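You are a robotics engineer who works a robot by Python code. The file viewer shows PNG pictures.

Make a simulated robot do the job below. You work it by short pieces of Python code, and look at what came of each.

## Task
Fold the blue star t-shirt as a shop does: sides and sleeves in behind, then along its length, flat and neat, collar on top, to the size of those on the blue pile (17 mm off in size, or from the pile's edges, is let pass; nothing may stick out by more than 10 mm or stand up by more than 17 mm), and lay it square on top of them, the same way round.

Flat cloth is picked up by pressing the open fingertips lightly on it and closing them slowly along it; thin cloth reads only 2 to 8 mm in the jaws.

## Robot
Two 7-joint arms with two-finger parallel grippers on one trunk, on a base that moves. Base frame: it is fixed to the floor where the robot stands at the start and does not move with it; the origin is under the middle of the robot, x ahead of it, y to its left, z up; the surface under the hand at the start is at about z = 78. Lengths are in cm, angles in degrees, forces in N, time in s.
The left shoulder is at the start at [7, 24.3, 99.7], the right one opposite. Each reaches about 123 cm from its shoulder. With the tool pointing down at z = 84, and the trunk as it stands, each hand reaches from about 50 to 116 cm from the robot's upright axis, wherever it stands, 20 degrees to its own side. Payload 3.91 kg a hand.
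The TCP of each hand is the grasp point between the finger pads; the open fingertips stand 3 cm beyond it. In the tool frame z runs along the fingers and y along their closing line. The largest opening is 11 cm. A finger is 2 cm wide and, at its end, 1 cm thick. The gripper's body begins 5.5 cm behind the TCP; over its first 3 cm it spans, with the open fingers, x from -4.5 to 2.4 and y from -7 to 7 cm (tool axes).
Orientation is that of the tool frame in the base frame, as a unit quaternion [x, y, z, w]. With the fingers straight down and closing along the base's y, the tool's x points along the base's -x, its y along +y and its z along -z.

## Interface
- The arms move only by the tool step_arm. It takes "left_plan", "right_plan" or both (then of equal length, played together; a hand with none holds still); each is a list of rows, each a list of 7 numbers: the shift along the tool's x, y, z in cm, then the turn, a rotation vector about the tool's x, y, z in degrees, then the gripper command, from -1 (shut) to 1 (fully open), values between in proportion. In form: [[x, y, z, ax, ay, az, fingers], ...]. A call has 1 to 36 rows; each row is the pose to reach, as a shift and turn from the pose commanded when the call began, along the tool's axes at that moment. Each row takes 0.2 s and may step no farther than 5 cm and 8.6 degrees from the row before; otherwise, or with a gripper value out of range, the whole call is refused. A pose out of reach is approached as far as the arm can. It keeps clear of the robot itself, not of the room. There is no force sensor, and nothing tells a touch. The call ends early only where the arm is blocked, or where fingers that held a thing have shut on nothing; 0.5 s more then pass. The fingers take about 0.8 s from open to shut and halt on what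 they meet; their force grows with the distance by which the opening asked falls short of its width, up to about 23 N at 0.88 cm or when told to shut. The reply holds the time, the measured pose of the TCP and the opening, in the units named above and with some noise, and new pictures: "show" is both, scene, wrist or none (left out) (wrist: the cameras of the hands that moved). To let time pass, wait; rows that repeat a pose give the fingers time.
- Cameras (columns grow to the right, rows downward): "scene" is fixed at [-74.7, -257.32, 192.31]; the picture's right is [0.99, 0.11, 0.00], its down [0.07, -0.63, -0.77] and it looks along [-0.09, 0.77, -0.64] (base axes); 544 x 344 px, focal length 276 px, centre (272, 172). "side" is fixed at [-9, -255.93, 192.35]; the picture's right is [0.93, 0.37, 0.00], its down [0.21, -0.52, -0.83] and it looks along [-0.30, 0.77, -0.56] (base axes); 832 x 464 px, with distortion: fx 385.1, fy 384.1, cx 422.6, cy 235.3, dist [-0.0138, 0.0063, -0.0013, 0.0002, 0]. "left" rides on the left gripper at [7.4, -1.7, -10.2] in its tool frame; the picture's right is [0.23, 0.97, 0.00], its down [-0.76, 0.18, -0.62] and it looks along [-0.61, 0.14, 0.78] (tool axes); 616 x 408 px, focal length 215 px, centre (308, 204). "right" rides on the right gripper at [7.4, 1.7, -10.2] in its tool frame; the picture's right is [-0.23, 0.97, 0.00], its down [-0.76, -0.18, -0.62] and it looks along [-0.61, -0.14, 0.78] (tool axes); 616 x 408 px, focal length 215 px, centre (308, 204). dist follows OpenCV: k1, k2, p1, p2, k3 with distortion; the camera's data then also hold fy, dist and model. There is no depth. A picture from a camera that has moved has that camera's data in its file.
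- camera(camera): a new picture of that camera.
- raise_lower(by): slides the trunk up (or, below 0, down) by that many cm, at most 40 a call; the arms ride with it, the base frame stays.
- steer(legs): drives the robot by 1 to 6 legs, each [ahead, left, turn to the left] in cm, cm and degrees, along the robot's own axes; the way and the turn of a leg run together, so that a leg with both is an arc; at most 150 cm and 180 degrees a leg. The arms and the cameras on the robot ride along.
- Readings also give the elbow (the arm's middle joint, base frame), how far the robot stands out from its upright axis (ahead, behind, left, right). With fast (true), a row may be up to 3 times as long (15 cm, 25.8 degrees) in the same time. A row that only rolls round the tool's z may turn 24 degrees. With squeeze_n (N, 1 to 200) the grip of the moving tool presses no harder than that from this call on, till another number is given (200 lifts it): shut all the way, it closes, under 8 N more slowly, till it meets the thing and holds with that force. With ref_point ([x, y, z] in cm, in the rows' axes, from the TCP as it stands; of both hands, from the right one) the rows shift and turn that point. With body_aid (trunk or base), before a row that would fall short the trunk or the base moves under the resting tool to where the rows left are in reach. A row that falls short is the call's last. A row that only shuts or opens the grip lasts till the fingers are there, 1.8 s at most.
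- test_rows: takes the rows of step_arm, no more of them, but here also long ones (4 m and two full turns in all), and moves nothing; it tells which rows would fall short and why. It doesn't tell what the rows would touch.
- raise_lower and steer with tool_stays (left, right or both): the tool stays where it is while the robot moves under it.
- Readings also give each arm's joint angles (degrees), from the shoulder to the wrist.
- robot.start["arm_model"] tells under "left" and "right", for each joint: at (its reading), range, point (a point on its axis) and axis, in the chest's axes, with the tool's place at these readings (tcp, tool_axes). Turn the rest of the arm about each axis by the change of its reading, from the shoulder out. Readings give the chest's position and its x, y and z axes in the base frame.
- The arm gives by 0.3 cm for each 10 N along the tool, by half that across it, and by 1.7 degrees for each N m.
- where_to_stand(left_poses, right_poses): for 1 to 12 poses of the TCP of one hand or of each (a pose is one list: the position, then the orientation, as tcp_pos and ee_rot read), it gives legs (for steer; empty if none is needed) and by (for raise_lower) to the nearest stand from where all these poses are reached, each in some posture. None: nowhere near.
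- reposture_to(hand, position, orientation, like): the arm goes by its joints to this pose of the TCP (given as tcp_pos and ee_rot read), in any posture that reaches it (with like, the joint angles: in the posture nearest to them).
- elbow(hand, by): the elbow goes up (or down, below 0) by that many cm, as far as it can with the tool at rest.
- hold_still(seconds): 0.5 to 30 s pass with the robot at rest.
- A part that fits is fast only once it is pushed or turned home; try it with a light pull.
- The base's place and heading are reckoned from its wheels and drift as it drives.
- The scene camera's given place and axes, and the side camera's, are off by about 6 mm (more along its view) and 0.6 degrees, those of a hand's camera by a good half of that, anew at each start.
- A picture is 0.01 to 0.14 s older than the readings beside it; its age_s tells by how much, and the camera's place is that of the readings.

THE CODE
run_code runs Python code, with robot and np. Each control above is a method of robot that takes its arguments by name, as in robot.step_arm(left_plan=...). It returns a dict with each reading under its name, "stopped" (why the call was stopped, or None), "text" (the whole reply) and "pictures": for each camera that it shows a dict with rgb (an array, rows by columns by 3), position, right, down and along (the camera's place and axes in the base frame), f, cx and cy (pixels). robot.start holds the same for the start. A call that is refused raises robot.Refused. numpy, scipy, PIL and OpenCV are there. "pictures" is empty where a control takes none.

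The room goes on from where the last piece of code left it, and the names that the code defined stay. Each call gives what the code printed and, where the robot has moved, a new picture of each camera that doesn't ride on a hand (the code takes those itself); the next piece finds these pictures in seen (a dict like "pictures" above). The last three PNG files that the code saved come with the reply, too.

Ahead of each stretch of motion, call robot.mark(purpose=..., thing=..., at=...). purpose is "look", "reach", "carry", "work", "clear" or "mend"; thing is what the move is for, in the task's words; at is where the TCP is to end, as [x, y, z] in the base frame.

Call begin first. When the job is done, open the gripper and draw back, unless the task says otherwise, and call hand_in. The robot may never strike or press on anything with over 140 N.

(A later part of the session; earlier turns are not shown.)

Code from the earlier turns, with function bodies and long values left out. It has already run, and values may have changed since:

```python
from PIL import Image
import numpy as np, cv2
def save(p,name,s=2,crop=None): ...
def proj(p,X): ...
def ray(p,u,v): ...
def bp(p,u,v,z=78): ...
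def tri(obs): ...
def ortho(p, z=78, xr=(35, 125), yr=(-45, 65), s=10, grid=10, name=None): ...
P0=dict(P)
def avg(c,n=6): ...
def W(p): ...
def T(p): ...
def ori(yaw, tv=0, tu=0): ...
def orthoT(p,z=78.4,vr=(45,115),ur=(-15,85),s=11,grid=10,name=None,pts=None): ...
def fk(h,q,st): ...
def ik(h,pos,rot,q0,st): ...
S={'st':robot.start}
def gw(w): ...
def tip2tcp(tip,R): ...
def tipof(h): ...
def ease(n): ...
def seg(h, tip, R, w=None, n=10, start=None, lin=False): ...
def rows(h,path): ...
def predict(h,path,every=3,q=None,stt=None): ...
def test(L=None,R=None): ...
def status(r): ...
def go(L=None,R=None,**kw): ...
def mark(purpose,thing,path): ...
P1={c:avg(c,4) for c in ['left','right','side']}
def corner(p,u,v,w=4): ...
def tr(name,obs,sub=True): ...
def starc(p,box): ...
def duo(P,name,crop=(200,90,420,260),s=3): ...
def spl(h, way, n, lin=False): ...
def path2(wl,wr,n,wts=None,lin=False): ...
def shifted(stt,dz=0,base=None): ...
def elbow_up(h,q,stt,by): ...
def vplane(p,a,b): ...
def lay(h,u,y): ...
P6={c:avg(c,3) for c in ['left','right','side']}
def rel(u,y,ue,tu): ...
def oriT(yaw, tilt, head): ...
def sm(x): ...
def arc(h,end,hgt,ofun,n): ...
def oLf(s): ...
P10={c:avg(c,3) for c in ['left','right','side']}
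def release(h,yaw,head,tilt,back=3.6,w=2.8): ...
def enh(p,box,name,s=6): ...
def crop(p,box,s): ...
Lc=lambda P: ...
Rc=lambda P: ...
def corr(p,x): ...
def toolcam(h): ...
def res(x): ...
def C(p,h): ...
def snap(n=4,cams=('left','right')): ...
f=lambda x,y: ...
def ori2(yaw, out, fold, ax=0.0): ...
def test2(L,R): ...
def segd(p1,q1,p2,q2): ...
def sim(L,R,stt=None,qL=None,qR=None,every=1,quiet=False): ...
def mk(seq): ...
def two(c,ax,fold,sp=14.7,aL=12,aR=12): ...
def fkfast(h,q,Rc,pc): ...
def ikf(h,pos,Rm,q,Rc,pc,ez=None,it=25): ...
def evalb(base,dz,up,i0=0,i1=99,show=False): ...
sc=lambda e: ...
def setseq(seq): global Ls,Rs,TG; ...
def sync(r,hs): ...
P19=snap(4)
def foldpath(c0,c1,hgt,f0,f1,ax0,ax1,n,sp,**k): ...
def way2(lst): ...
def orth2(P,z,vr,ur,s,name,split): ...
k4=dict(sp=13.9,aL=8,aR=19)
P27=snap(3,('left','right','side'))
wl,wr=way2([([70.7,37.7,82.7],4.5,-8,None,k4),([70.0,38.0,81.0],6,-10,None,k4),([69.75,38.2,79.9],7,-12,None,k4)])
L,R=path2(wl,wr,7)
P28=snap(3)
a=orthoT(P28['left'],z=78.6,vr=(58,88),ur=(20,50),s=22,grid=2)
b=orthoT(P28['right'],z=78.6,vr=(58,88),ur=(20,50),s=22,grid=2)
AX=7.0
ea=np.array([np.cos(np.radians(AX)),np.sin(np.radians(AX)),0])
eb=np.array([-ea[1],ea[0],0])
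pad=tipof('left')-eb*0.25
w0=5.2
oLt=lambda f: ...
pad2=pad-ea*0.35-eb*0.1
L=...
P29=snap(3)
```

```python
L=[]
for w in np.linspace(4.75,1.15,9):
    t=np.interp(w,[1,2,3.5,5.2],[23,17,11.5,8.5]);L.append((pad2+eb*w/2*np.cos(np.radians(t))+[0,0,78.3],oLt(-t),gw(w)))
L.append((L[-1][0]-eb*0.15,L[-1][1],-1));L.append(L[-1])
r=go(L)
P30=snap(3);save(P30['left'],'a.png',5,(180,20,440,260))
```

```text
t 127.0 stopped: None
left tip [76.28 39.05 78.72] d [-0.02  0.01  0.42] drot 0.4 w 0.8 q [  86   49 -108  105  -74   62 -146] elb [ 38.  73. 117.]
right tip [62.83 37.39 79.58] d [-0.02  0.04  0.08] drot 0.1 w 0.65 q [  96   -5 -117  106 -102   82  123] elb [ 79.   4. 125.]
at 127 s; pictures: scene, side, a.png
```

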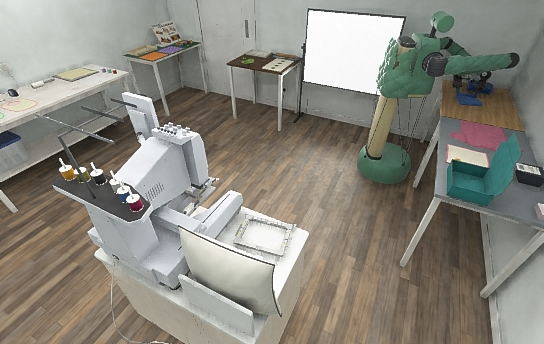

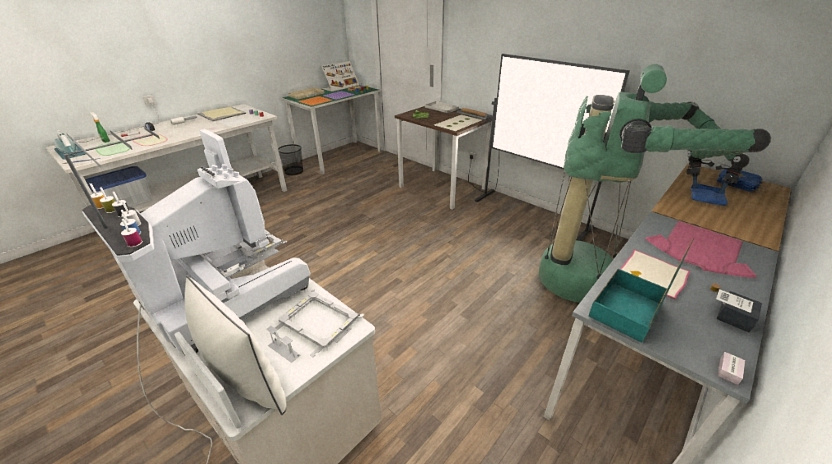

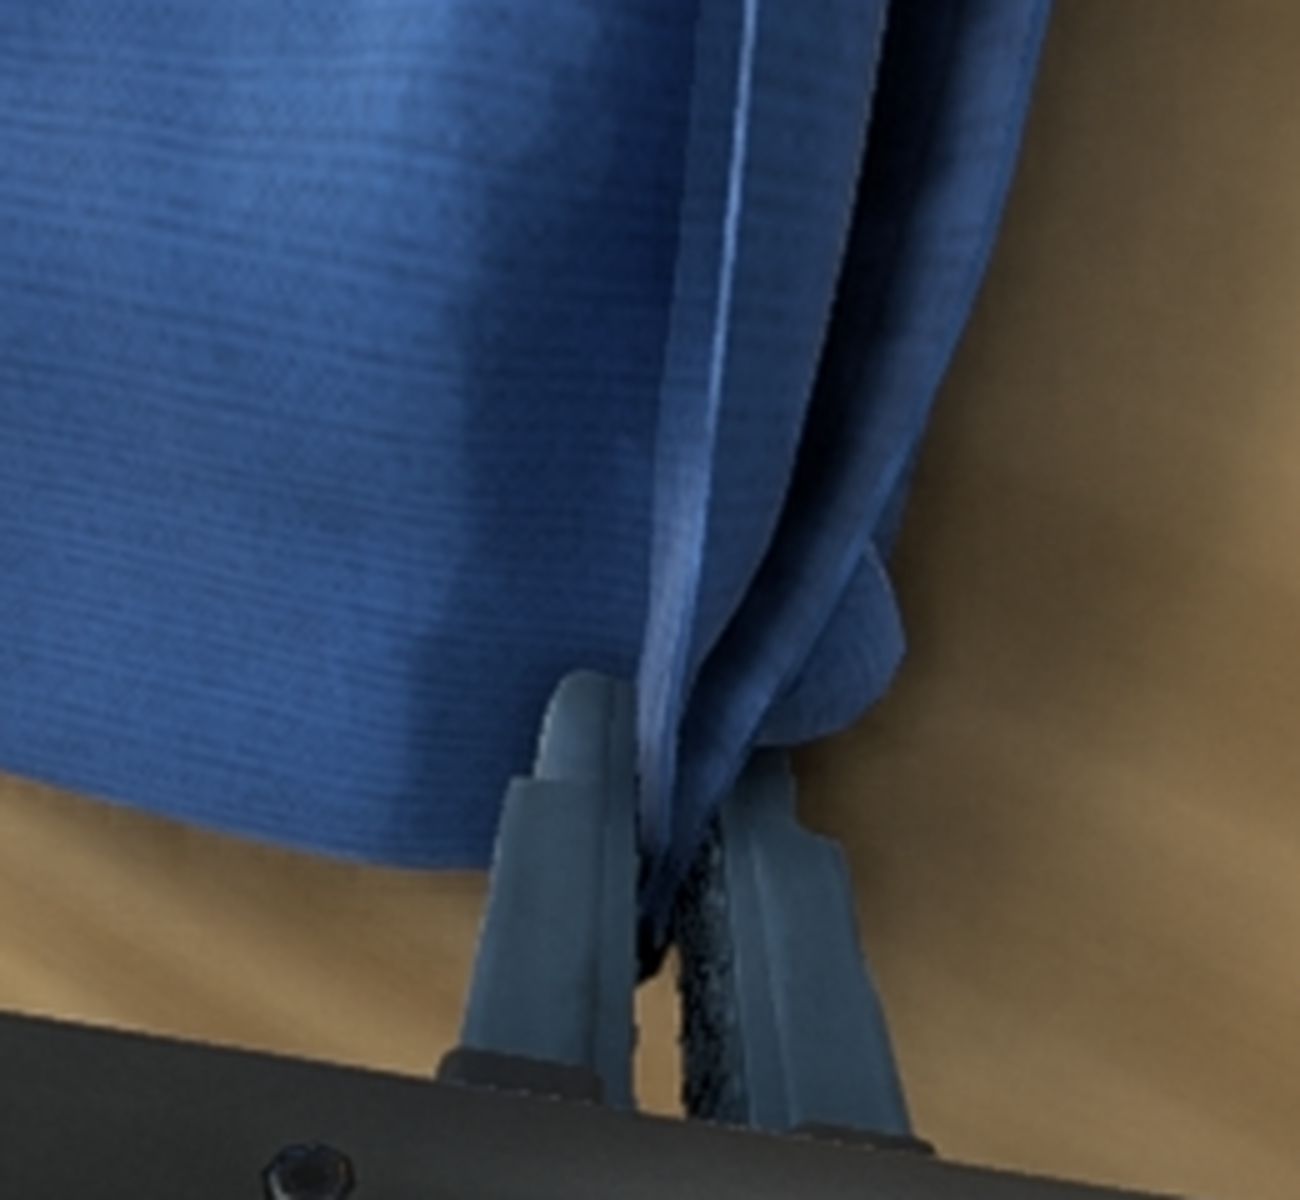

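```python
k4=dict(sp=13.65,aL=8,aR=19)
PA=np.radians(-4.85);pa=np.array([np.cos(PA),np.sin(PA),0]);pb=np.array([-pa[1],pa[0],0])
def pile(a,b,z): return pa*a+pb*b+np.array([0,0,z])
print(pile(66.3,73.6,0),pile(87.9,73.6,0))
lift=[([69.55,38.1,82],7,-13,None,k4),([69.6,38.2,88],7,-8,None,k4)]
carry=[([70.3,40,96],12,-2,None,k4),([72,46,104],35,8,None,k4),([72,57,105.5],65,20,None,k4),(pile(65,73.6,104),85.15,28,None,k4)]
layp=[(pile(73,73.6,95),85.15,31,None,k4),(pile(80,73.6,88),85.15,34,None,k4),(pile(83.2,73.6,85.6),85.15,35,None,k4),(pile(86.5,73.6,87),85.15,25,None,k4)]
wl,wr=way2(lift+carry+layp);L,R=path2(wl,wr,36)
print(test2(L,R));sim(L,R,every=3)
wl,wr=way2(lift);L,R=path2(wl,wr,7)
mark('carry','folded blue star t-shirt',L)
r=go(L,R)
P31=snap(3,('left','right','side'));duo(P31,'a.png',(120,0,500,270),2);save(P31['side'],'s.png',14,(680,155,760,215))
```

```text
[72.28529978 67.7309784   0.        ] [93.80796006 65.90475423  0.        ]
every row is in reach
2 [76. 39. 82.] [  91   47 -110  106  -79   68 -138] [ 41.  73. 119.] 0.0 | [  98   -5 -116  106 -100   83  122] [ 79.   4. 126.] 0.0 d 18.0
5 [76. 39. 88.] [  97   46 -110  109  -79   74 -133] [ 41.  72. 123.] 0.0 | [ 101   -1 -112  110  -99   82  123] [ 80.   1. 130.] 0.0 d 18.0
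8 [77. 41. 96.] [ 103   46 -109  109  -77   82 -128] [ 41.  72. 128.] 0.0 | [ 105    3 -106  113  -98   80  118] [ 81.  -3. 134.] 0.0 d 18.5
11 [ 77.  46. 102.] [ 108   47 -110  105  -74   89 -118] [ 39.  72. 131.] 0.0 | [ 106    8 -101  113  -98   74  101] [ 82.  -7. 135.] 0.0 d 19.9
14 [ 77.  53. 105.] [ 111   48 -112  100  -73   95 -108] [ 37.  73. 132.] 0.0 | [104  11 -98 110 -95  66  81] [ 83. -10. 133.] 0.0 d 21.2
17 [ 76.  60. 105.] [ 112   50 -115   95  -71  100 -100] [ 35.  74. 133.] 0.0 | [ 98  10 -93 102 -88  62  56] [ 84.  -9. 128.] 0.0 d 21.9
20 [ 73.  70. 105.] [ 113   53 -119   86  -70  106  -94] [ 33.  75. 132.] 0.0 | [ 91   3 -87  86 -77  65  29] [ 82.  -2. 122.] 0.0 d 22.3
23 [ 72.  75. 103.] [ 110   53 -121   79  -68  108  -90] [ 34.  75. 130.] 0.0 | [ 86  -3 -84  71 -70  71  10] [ 80.   3. 117.] 0.0 d 22.4
26 [80. 74. 95.] [ 102   43 -121   66  -68  105  -94] [ 43.  71. 127.] 0.0 | [ 81  -3 -84  62 -69  72  -1] [ 80.   3. 113.] 0.0 d 22.2
29 [85. 73. 89.] [  95   34 -121   51  -67  106 -100] [ 50.  66. 122.] 0.0 | [ 78  -6 -84  50 -68  75 -10] [ 78.   5. 110.] 0.0 d 21.7
32 [90. 73. 86.] [  89   24 -121   33  -67  107 -107] [ 57.  60. 117.] 0.0 | [ 77  -9 -83  37 -67  78 -20] [ 76.   8. 109.] 0.0 d 20.6
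35 [93. 73. 87.] [  90   26 -118   36  -66  101 -106] [ 56.  61. 119.] 0.0 | [ 79  -9 -86  39 -71  75 -20] [ 77.   7. 111.] 0.0 d 21.1
t 128.9 stopped: None
left tip [76.23 39.04 88.1 ] d [-0.14  0.01  0.1 ] drot 0.4 w 0.72 q [  96   47 -109  110  -80   74 -133] elb [ 40.  72. 124.]
right tip [62.78 37.42 88.14] d [-0.05  0.05  0.14] drot 0.3 w 0.65 q [ 101   -2 -112  110  -99   83  124] elb [ 80.   1. 130.]
at 130 s; pictures: scene, side, a.png, s.png
```

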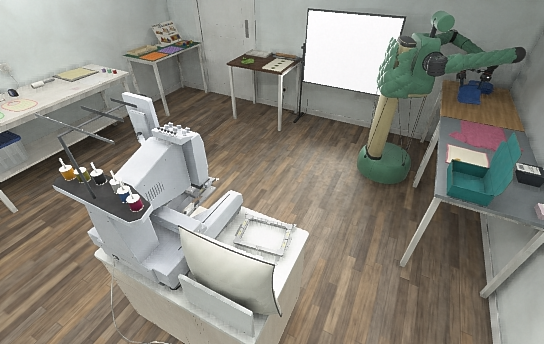

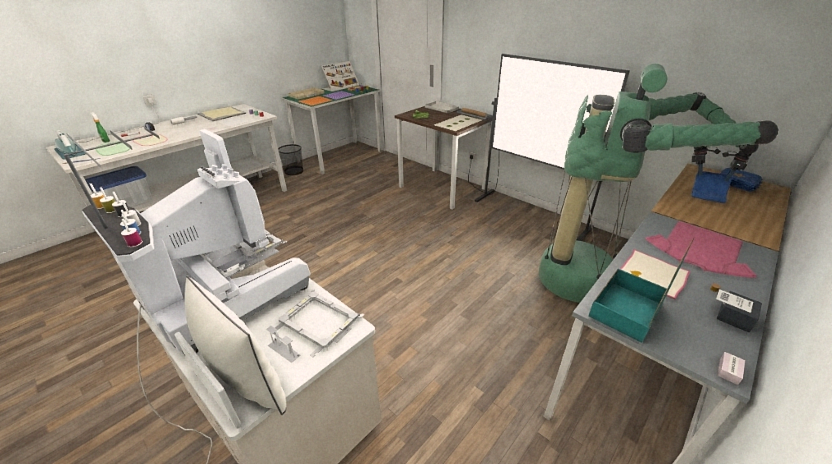

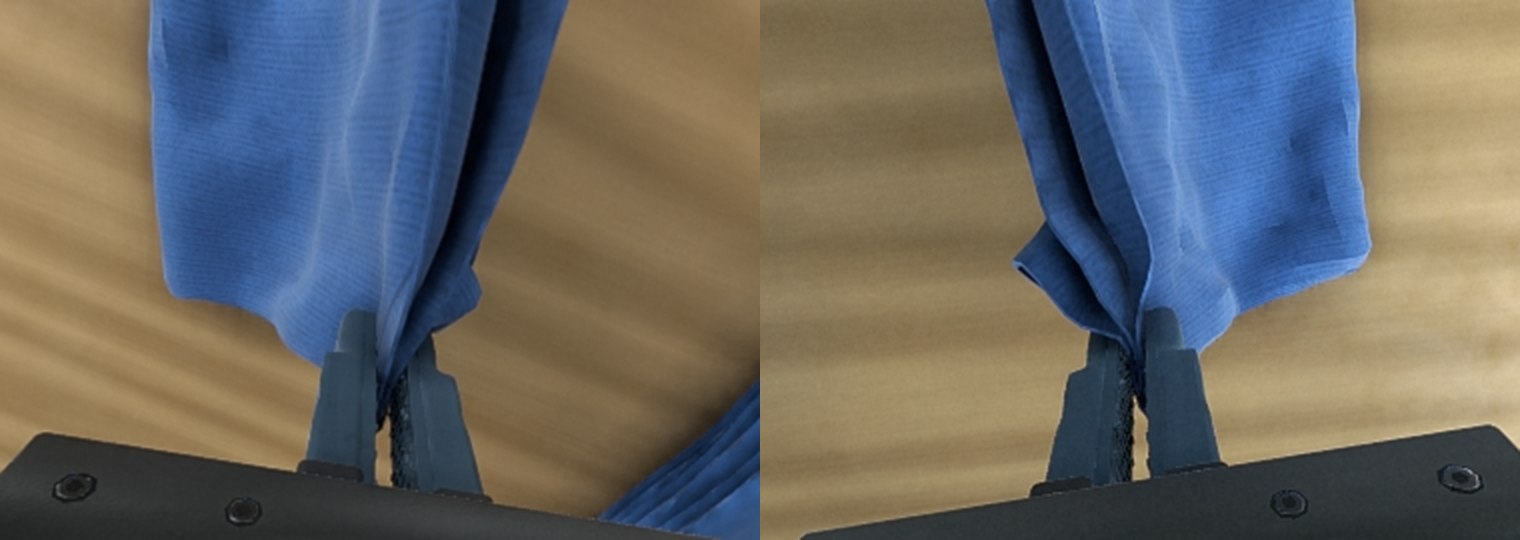

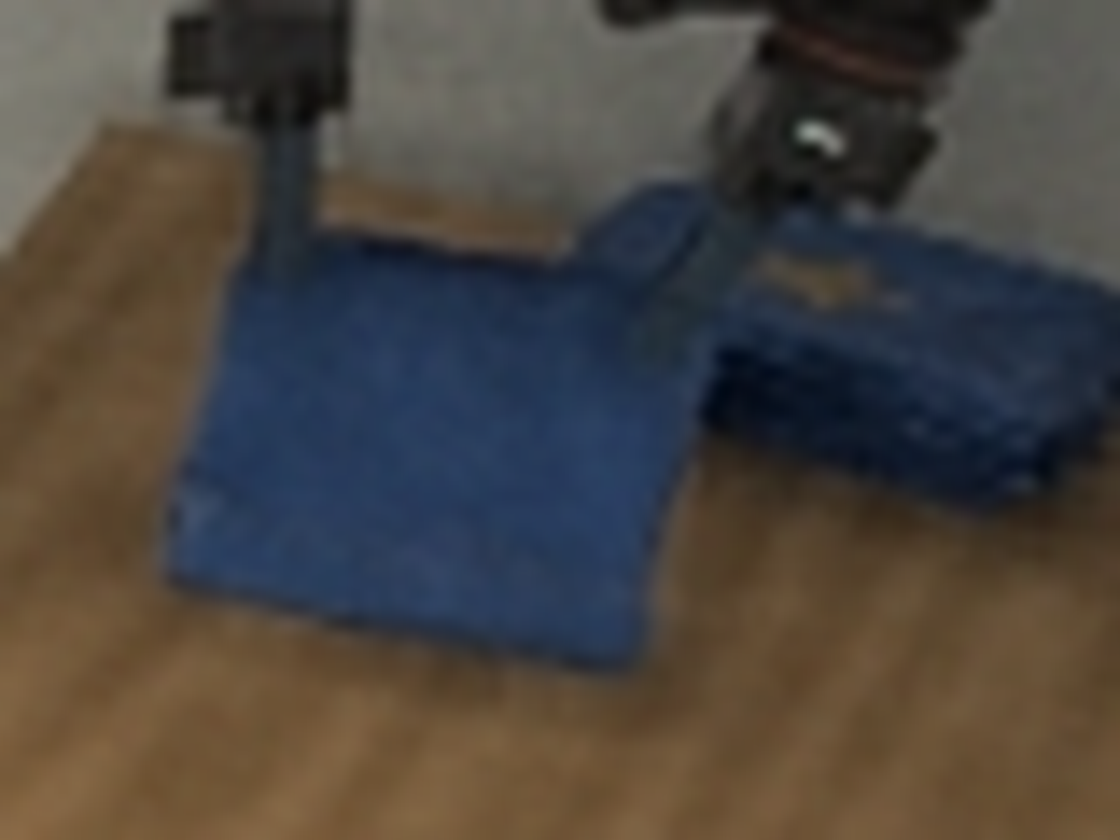

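```python
l0,l19,l6,l10=C(P0['left'],'left'),P19['left'],C(P6['left'],'left'),C(P10['left'],'left')
print('baseboard foot',T(bp(l0,795/2,224/2,0)).round(1),T(bp(l0,980/2,0,0)).round(1))
A=[];b=[]
for p,uvs in [(l19,[(2,262),(67,221)]),(l6,[(0,292),(100,255)]),(l10,[(0,174),(122,152)])]:
    for uv in uvs:
        d=T(ray(p,*uv));c=T(p['position']);n=np.array([-d[1],d[0]]);n/=np.linalg.norm(n);A.append(n);b.append(n@c[:2]);print(c.round(1),np.degrees(np.arctan2(d[1],d[0])).round(1), 'u at v=112:',(c[1]+(112-c[0])*d[1]/d[0]).round(1))
print(np.linalg.lstsq(np.array(A),np.array(b),rcond=None)[0])
print('table corner',T(bp(l19,136/2,440/2,78)).round(1))
wl,wr=way2(carry);L,R=path2(wl,wr,22);qL=np.array(S['st']['left_joint angles'])
for t,Rr,g in L[-6:]: print(t.round(1),'wrist',(t-T(Rr.apply([0,0,22.]))).round(1))
```

```text
baseboard foot [50.9 84.5  0. ] [ 2.1 83.1  0. ]
[ 69.2  25.3 117.1] 54.6 u at v=112: 85.5
[ 69.2  25.3 117.1] 54.4 u at v=112: 85.2
[58.9 30.5 90.2] 45.6 u at v=112: 84.6
[58.9 30.5 90.2] 45.8 u at v=112: 85.1
[68.  18.5 91.3] 56.6 u at v=112: 85.2
[68.  18.5 91.3] 56.2 u at v=112: 84.3
[111.71853609  84.63109545]
table corner [109.5  81.6  78. ]
[ 74.3  65.6 105.4] wrist [ 83.   65.7 125.6]
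[ 73.7  67.7 105.2] wrist [ 82.9  68.3 125.2]
[ 73.1  69.7 104.9] wrist [ 82.7  70.8 124.7]
[ 72.5  71.6 104.6] wrist [ 82.5  73.1 124.1]
[ 72.   73.3 104.3] wrist [ 82.2  75.1 123.7]
[ 71.6  74.6 104. ] wrist [ 82.   76.8 123.2]
at 130 s; pictures: none, as the robot has not moved
```

```python
wl,wr=way2(carry[:3]+[(pile(65.5,73.0,104.5),83,27,None,k4)]);L,R=path2(wl,wr,26)
mark('carry','folded blue star t-shirt',L)
r=go(L[:16],R[:16])
if T(r['left_elbow'])[1]<76.5 and not r['stopped']: r=go(L[16:],R[16:])
P32=snap(3,('left','right','side','scene'));save(P32['left'],'l.png');save(P32['right'],'r.png');save(P32['side'],'s.png',10,(690,105,800,205))
```

```text
t 133.3 stopped: None
left tip [ 76.23  57.25 105.27] d [-0.13 -0.04  0.06] drot 0.3 w 0.7 q [ 112   51 -113   98  -72   99 -102] elb [ 35.  73. 133.]
right tip [ 68.03  46.59 105.25] d [-0.03  0.05  0.03] drot 0.2 w 0.65 q [101  11 -95 106 -91  63  66] elb [ 84. -10. 130.]
t 135.9 stopped: None
left tip [ 72.14  74.04 104.53] d [-0.13  0.06  0.03] drot 0.3 w 0.7 q [ 113   55 -119   82  -70  108  -90] elb [ 32.  75. 132.]
right tip [ 70.61  60.5  104.49] d [-0.    0.08 -0.01] drot 0.3 w 0.65 q [ 89  -2 -85  76 -71  69  16] elb [ 81.   1. 120.]
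at 137 s; pictures: scene, side, l.png, r.png, s.png
```

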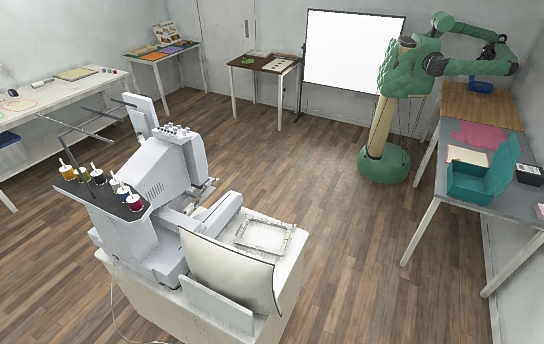

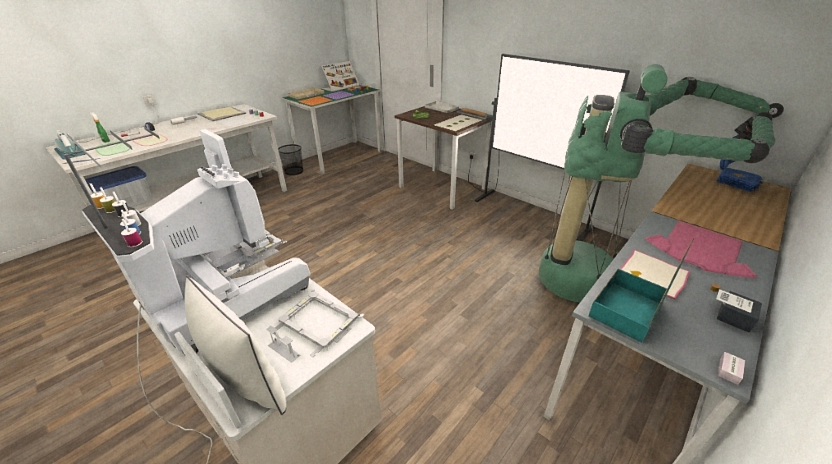

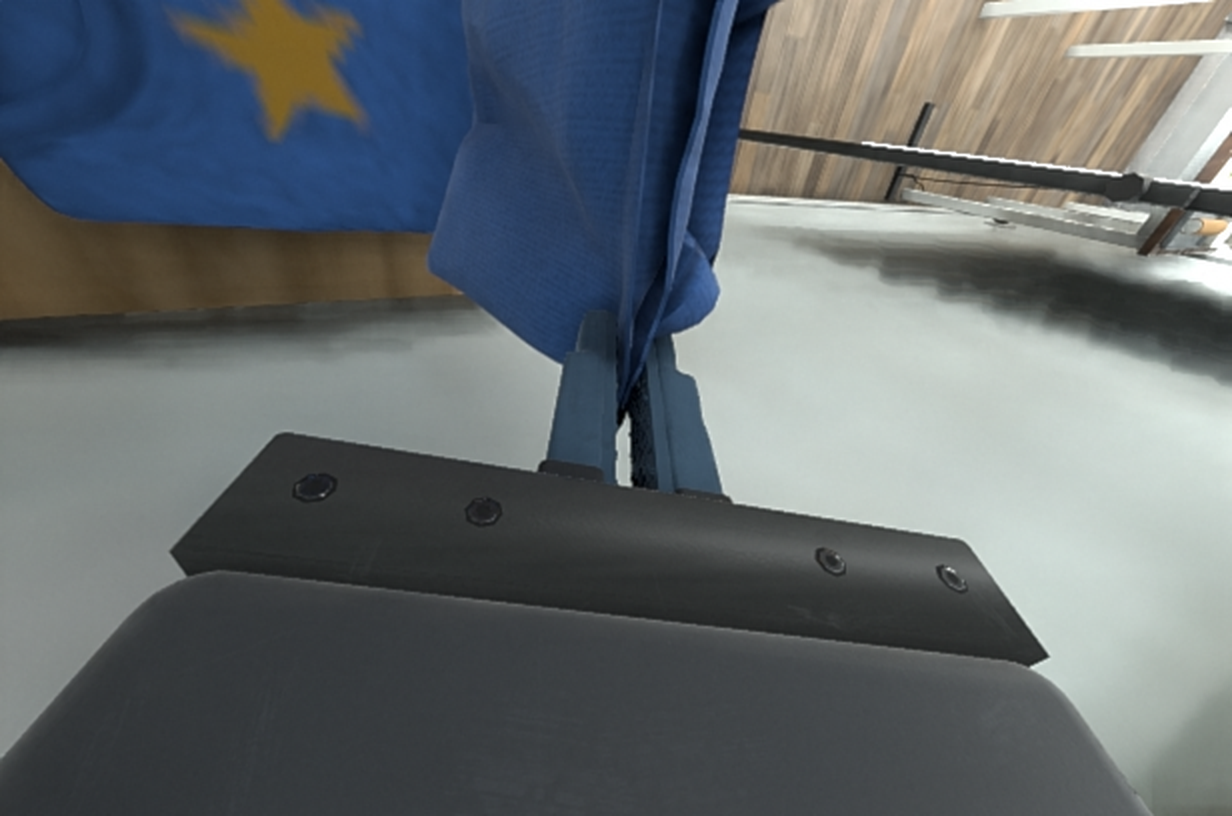

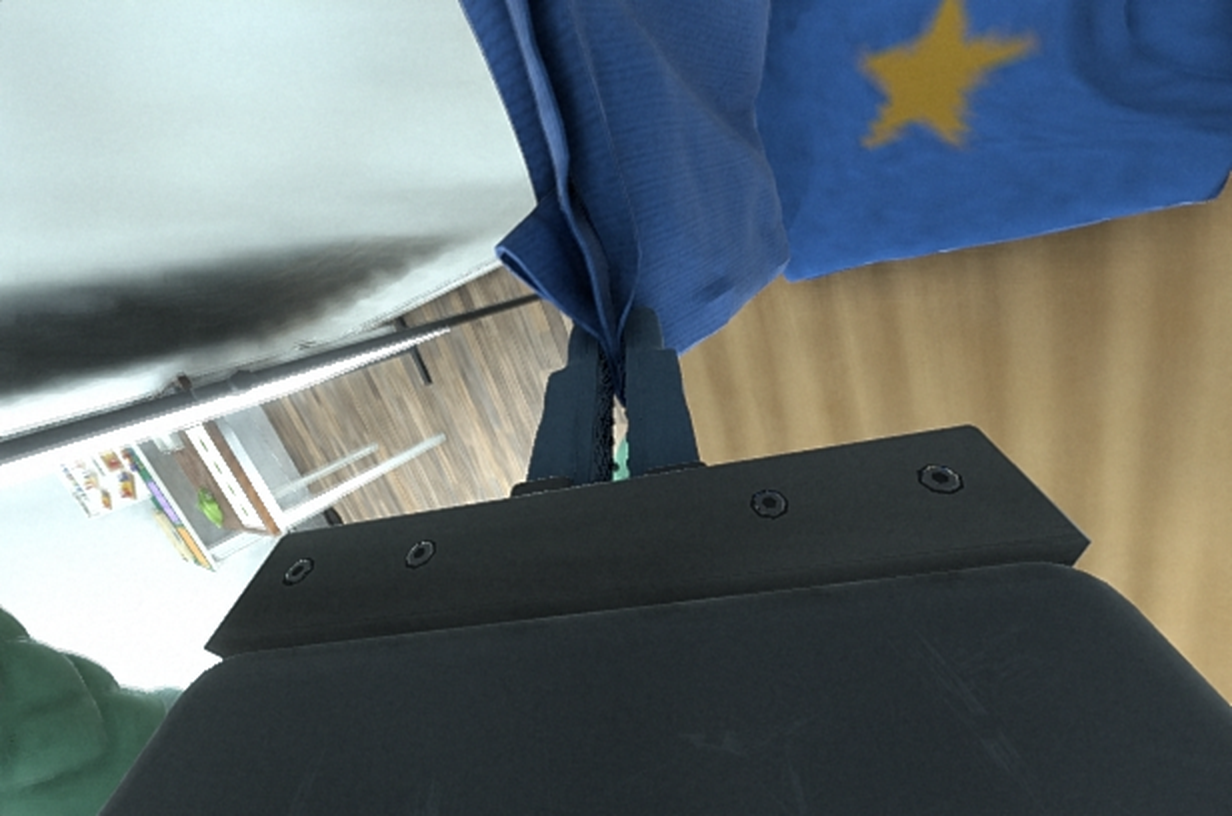

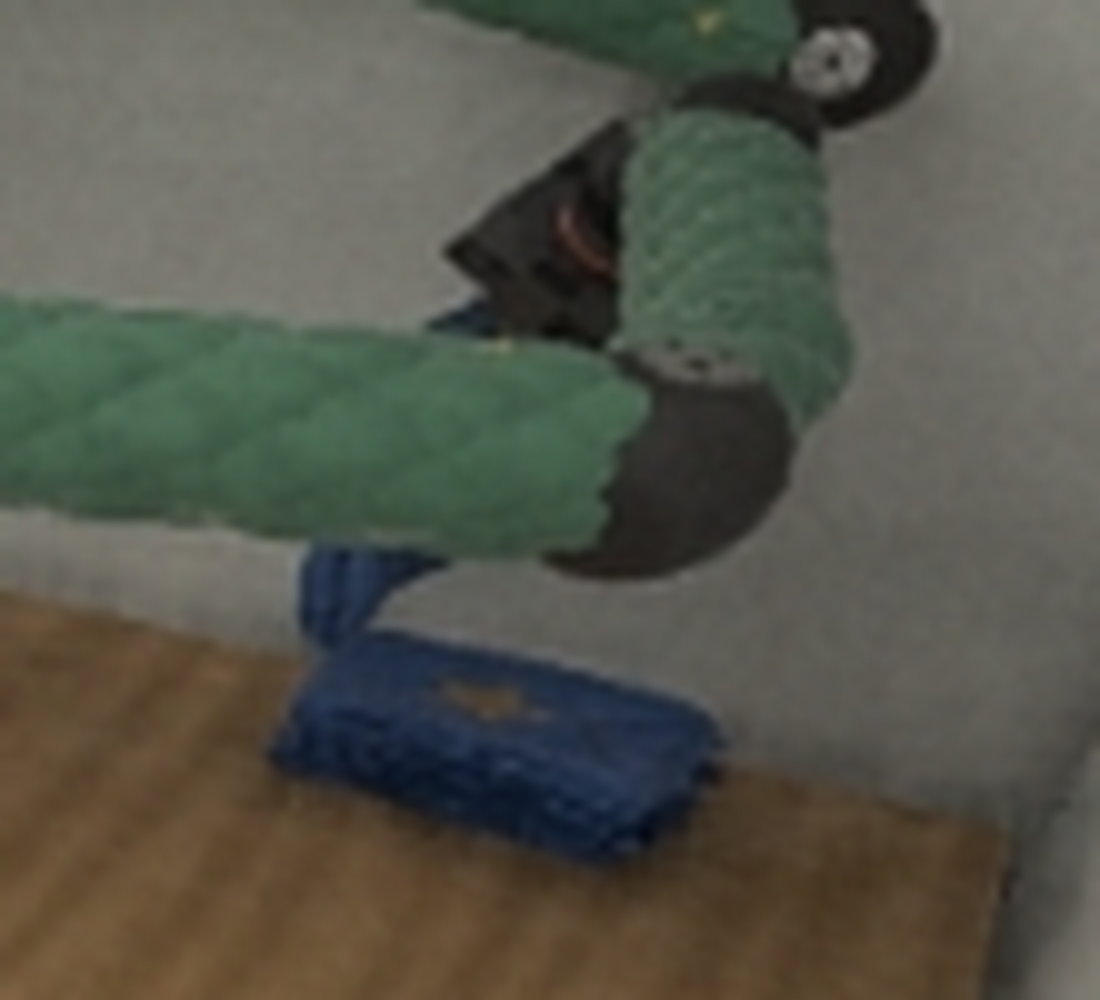

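```python
def orthoP(p,z,ar=(60,94),br=(58,90),s=24,grid=2):
    As=ar[1]-(np.arange(int((ar[1]-ar[0])*s))+.5)/s; Bs=br[1]-(np.arange(int((br[1]-br[0])*s))+.5)/s
    B,A=np.meshgrid(Bs,As);X=A[...,None]*pa+B[...,None]*pb+np.array([0,0,z]);X=W(X.reshape(-1,3)).reshape(X.shape)
    uv=proj(p,X).astype(np.float32)-.5;im=cv2.remap(p['rgb'],uv[...,0],uv[...,1],cv2.INTER_CUBIC)
    im=(255*(im/255.)**.75).astype(np.uint8);ov=im.copy();Lb=[]
    for x in np.arange(np.ceil(ar[0]/grid)*grid,ar[1],grid):
        k=int((ar[1]-x)*s);cv2.line(ov,(0,k),(im.shape[1],k),(255,255,255),1);Lb.append(('%g'%x,(2,k-2)))
    for y in np.arange(np.ceil(br[0]/grid)*grid,br[1],grid):
        k=int((br[1]-y)*s);cv2.line(ov,(k,0),(k,im.shape[0]),(255,255,255),1);Lb.append(('%g'%y,(k+2,12)))
    im=cv2.addWeighted(im,.75,ov,.25,0)
    for t,o in Lb: cv2.putText(im,t,o,0,.42,(255,0,0),1)
    return im
def PF(X): X=np.asarray(X);return np.array([X@pa,X@pb,X[2]])
Image.fromarray(np.hstack([orthoP(P32['left'],83,s=22),orthoP(P32['right'],83,s=22)])).save('a.png')
Image.fromarray(orthoP(C(P1['left'],'left'),83,s=22)).save('b.png')
for h in ['left','right']: print(PF(T(P32[h]['position'])).round(1))
for n,a,b in [('star top',(165,12),(1040,42)),('star +b',(277,143),None),('star ll',(362,28),(866,150)),('star lr',(368,130),(860,62))]:
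    if b: X,e=tri([(P32['left'],a[0]/2,a[1]/2),(P32['right'],b[0]/2,b[1]/2)]);print(n,PF(T(X)).round(2),e)
```

```text
[ 73.3  74.1 115.9]
[ 73.3  68.4 116.8]
star top [78.98 73.27 84.47] [array([0.2, 0. ]), array([ 0.2, -0.1])]
star ll [71.35 71.55 79.89] [array([-1.5, -0.5]), array([-1.3,  0.4])]
star lr [71.41 76.65 79.49] [array([-0.7, -0.2]), array([-0.7,  0.3])]
at 137 s; pictures: a.png, b.png
```

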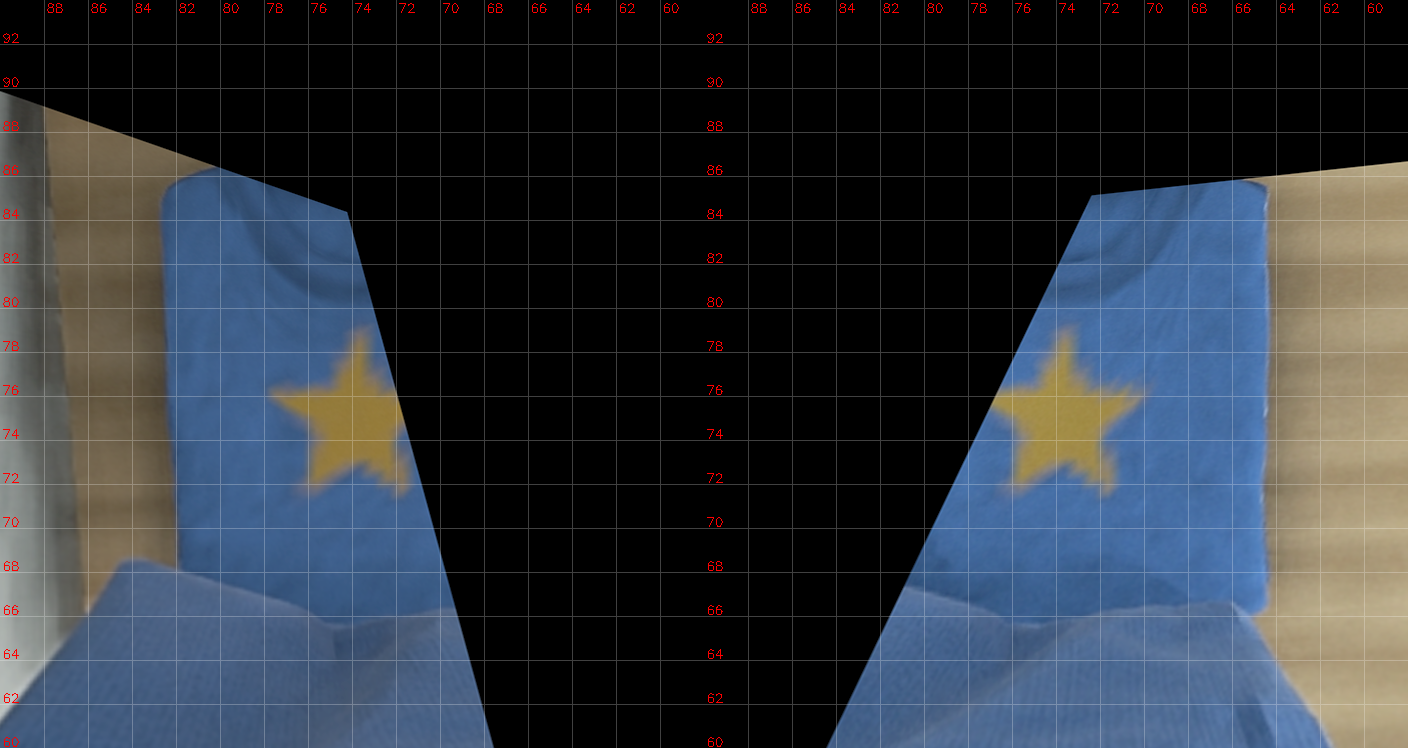

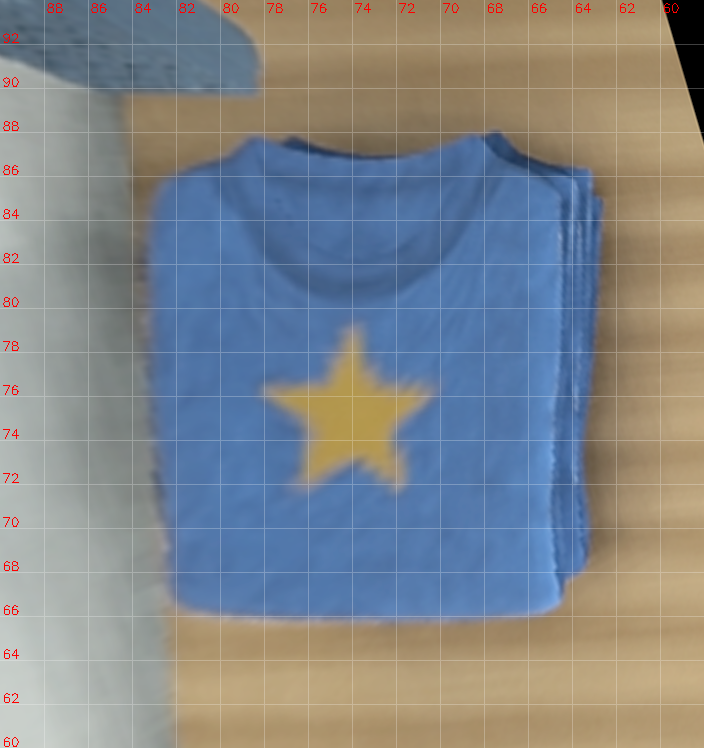

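```python
layp=[(pile(64.9,73.2,102.3),88.5,28,None,k4),(pile(72,73.3,95),89.5,32,None,k4),(pile(78.3,73.4,88.8),89.5,35,None,k4),(pile(80.8,73.4,86.6),89.5,36,None,k4)]
wl,wr=way2(layp);L,R=path2(wl,wr,22,wts=[4.5,10,9,3.4])
print(test2(L,R));sim(L,R,every=5)
mark('carry','folded blue star t-shirt',L)
r=go(L,R)
P33=snap(4,('left','right','side'));duo(P33,'l.png',(100,0,520,270),2);save(P33['side'],'s.png',14,(705,150,785,205))
Image.fromarray(np.hstack([orthoP(P33['left'],85,s=22),orthoP(P33['right'],85,s=22)])).save('a.png')
for h in ['left','right']: print(PF(T(P33[h]['position'])).round(1))
```

```text
every row is in reach
4 [ 71.  74. 102.] [ 110   55 -120   81  -68  107  -86] [ 32.  76. 130.] 0.0 | [ 86  -3 -84  72 -69  72   7] [ 80.   3. 117.] 0.0 d 22.7
9 [76. 74. 97.] [ 105   48 -120   72  -67  106  -88] [ 39.  74. 128.] 0.0 | [ 83  -3 -84  65 -68  74  -1] [ 80.   3. 114.] 0.0 d 22.7
14 [81. 74. 92.] [  98   40 -121   60  -66  106  -92] [ 46.  70. 124.] 0.0 | [ 79  -5 -84  54 -66  77 -11] [ 79.   5. 111.] 0.0 d 22.4
19 [86. 73. 88.] [  93   32 -121   47  -65  107  -97] [ 52.  65. 120.] 0.0 | [ 77  -8 -83  43 -65  80 -19] [ 77.   7. 109.] 0.0 d 21.9
21 [87. 73. 87.] [  91   30 -121   43  -65  108  -99] [ 53.  64. 119.] 0.0 | [ 77  -9 -83  39 -65  81 -21] [ 76.   8. 109.] 0.0 d 21.7
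t 144.4 stopped: None
left tip [86.77 73.16 86.66] d [-0.    0.03  0.06] drot 0.2 w 0.7 q [  93   32 -120   46  -66  107  -97] elb [ 52.  64. 121.]
right tip [86.6  59.56 86.57] d [-0.06  0.08 -0.03] drot 0.2 w 0.65 q [ 77  -8 -83  42 -65  80 -19] elb [ 77.   6. 109.]
[90.2 75.6 96.7]
[90.9 69.9 97.5]
at 146 s; pictures: scene, side, l.png, s.png, a.png
```

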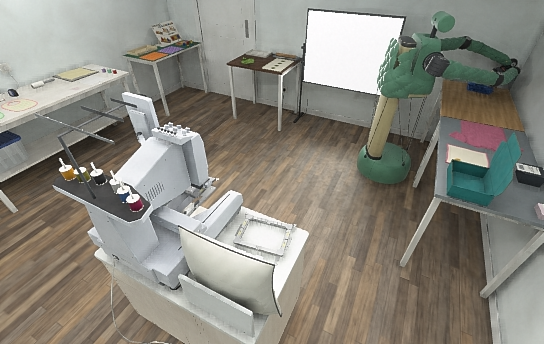

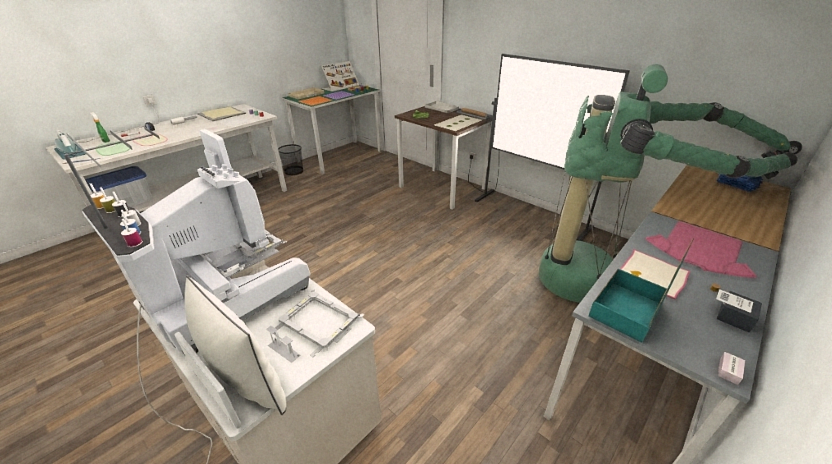

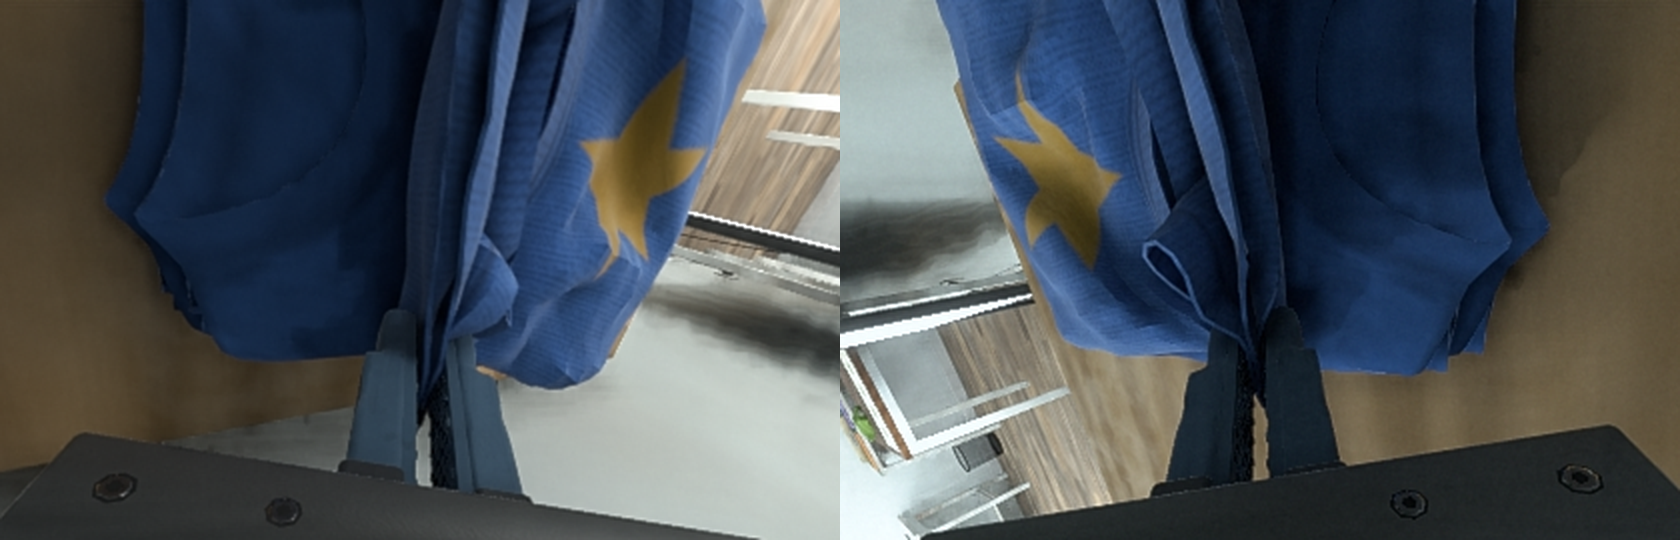

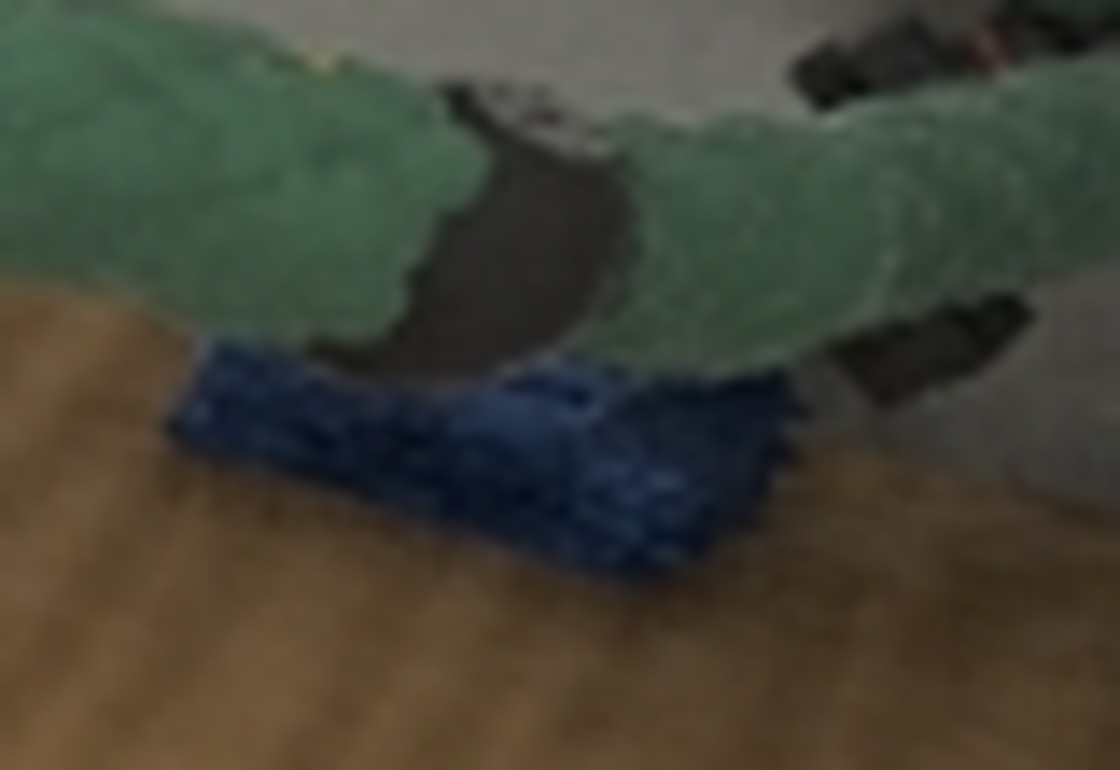

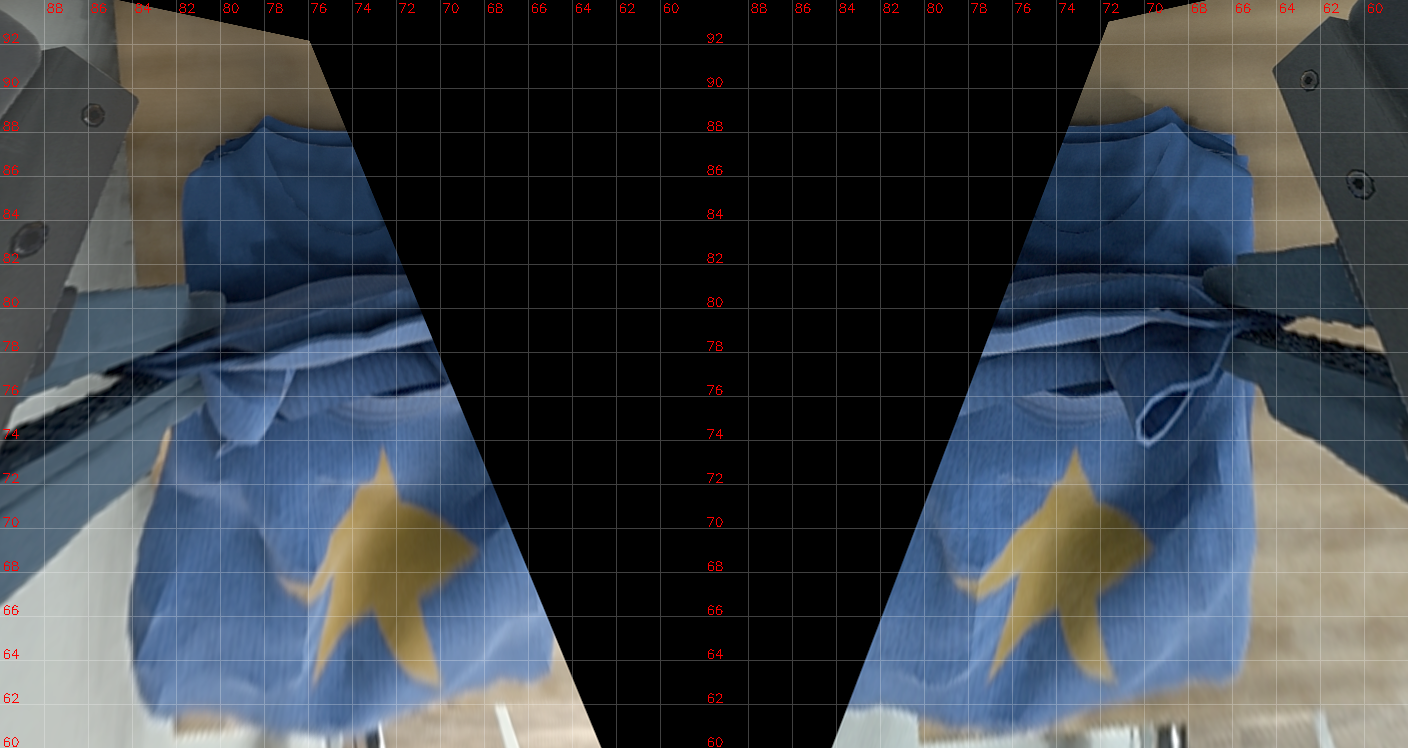

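```python
from scipy.ndimage import gaussian_filter as gf
def sweep(views,zs,ar,br,s=8,sig=3.5,hp=6):
    As=ar[1]-(np.arange(int((ar[1]-ar[0])*s))+.5)/s; Bs=br[1]-(np.arange(int((br[1]-br[0])*s))+.5)/s
    B,A=np.meshgrid(Bs,As);X0=W((A[...,None]*pa+B[...,None]*pb).reshape(-1,3)).reshape(A.shape+(3,));sc=[];rg=[]
    G=[np.log(p['rgb'].astype(np.float32).sum(2)+15) for p in views]
    for z in zs:
        X=X0+[0,0,z];I=[];M=[]
        for p,g in zip(views,G):
            uv=proj(p,X).astype(np.float32)-.5;i=cv2.remap(g,uv[...,0],uv[...,1],cv2.INTER_LINEAR,borderMode=cv2.BORDER_REPLICATE)
            i=i-gf(i,hp);I.append(i);M.append((uv[...,0]>0)&(uv[...,0]<615)&(uv[...,1]>0)&(uv[...,1]<260))
        tot=0;cnt=0
        for i in range(len(I)):
            for j in range(i):
                m=M[i]&M[j];tot=tot+m*gf(I[i]*I[j],sig)/np.sqrt((gf(I[i]**2,sig)+2e-5)*(gf(I[j]**2,sig)+2e-5));cnt=cnt+m
        sc.append(tot/np.maximum(cnt,1))
    sc=gf(np.array(sc),(0.7,2,2));return np.array(zs)[sc.argmax(0)],sc.max(0),As,Bs
def showz(Z,Q,As,Bs,name,lo=83,hi=89,k=4,thr=.35):
    im=cv2.applyColorMap((np.clip((Z-lo)/(hi-lo),0,1)*255).astype(np.uint8),cv2.COLORMAP_JET)[...,::-1].copy();im[Q<thr]=60
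    im=cv2.resize(im,None,fx=k,fy=k,interpolation=cv2.INTER_NEAREST)
    for a in np.arange(np.ceil(As[-1]/2)*2,As[0],2):
        i=np.abs(As-a).argmin();cv2.putText(im,'%g'%a,(0,i*k+4),0,.4,(255,255,255),1)
        for b in np.arange(np.ceil(Bs[-1]/2)*2,Bs[0],2):
            j=np.abs(Bs-b).argmin()
            if Q[i,j]>thr: cv2.putText(im,'%.1f'%Z[i,j],(j*k-14,i*k+4),0,.38,(0,0,0),1)
    for b in np.arange(np.ceil(Bs[-1]/2)*2,Bs[0],2): cv2.putText(im,'%g'%b,(np.abs(Bs-b).argmin()*k-8,12),0,.4,(255,255,255),1)
    Image.fromarray(im).save(name)
P33=snap(10)
Z,Q,As,Bs=sweep([P33['left'],P33['right']],np.arange(81,90,.1),(61,91),(61,87));showz(Z,Q,As,Bs,'a.png',lo=82)
for h,box,n in (('left',(300,0,500,220),'l.png'),('right',(120,0,320,220),'r.png')):
    a=crop(P33[h],box,5);Image.fromarray((255*(a/255.)**.7).astype(np.uint8)).save(n)
```

```text
at 146 s; pictures: a.png, l.png, r.png
```

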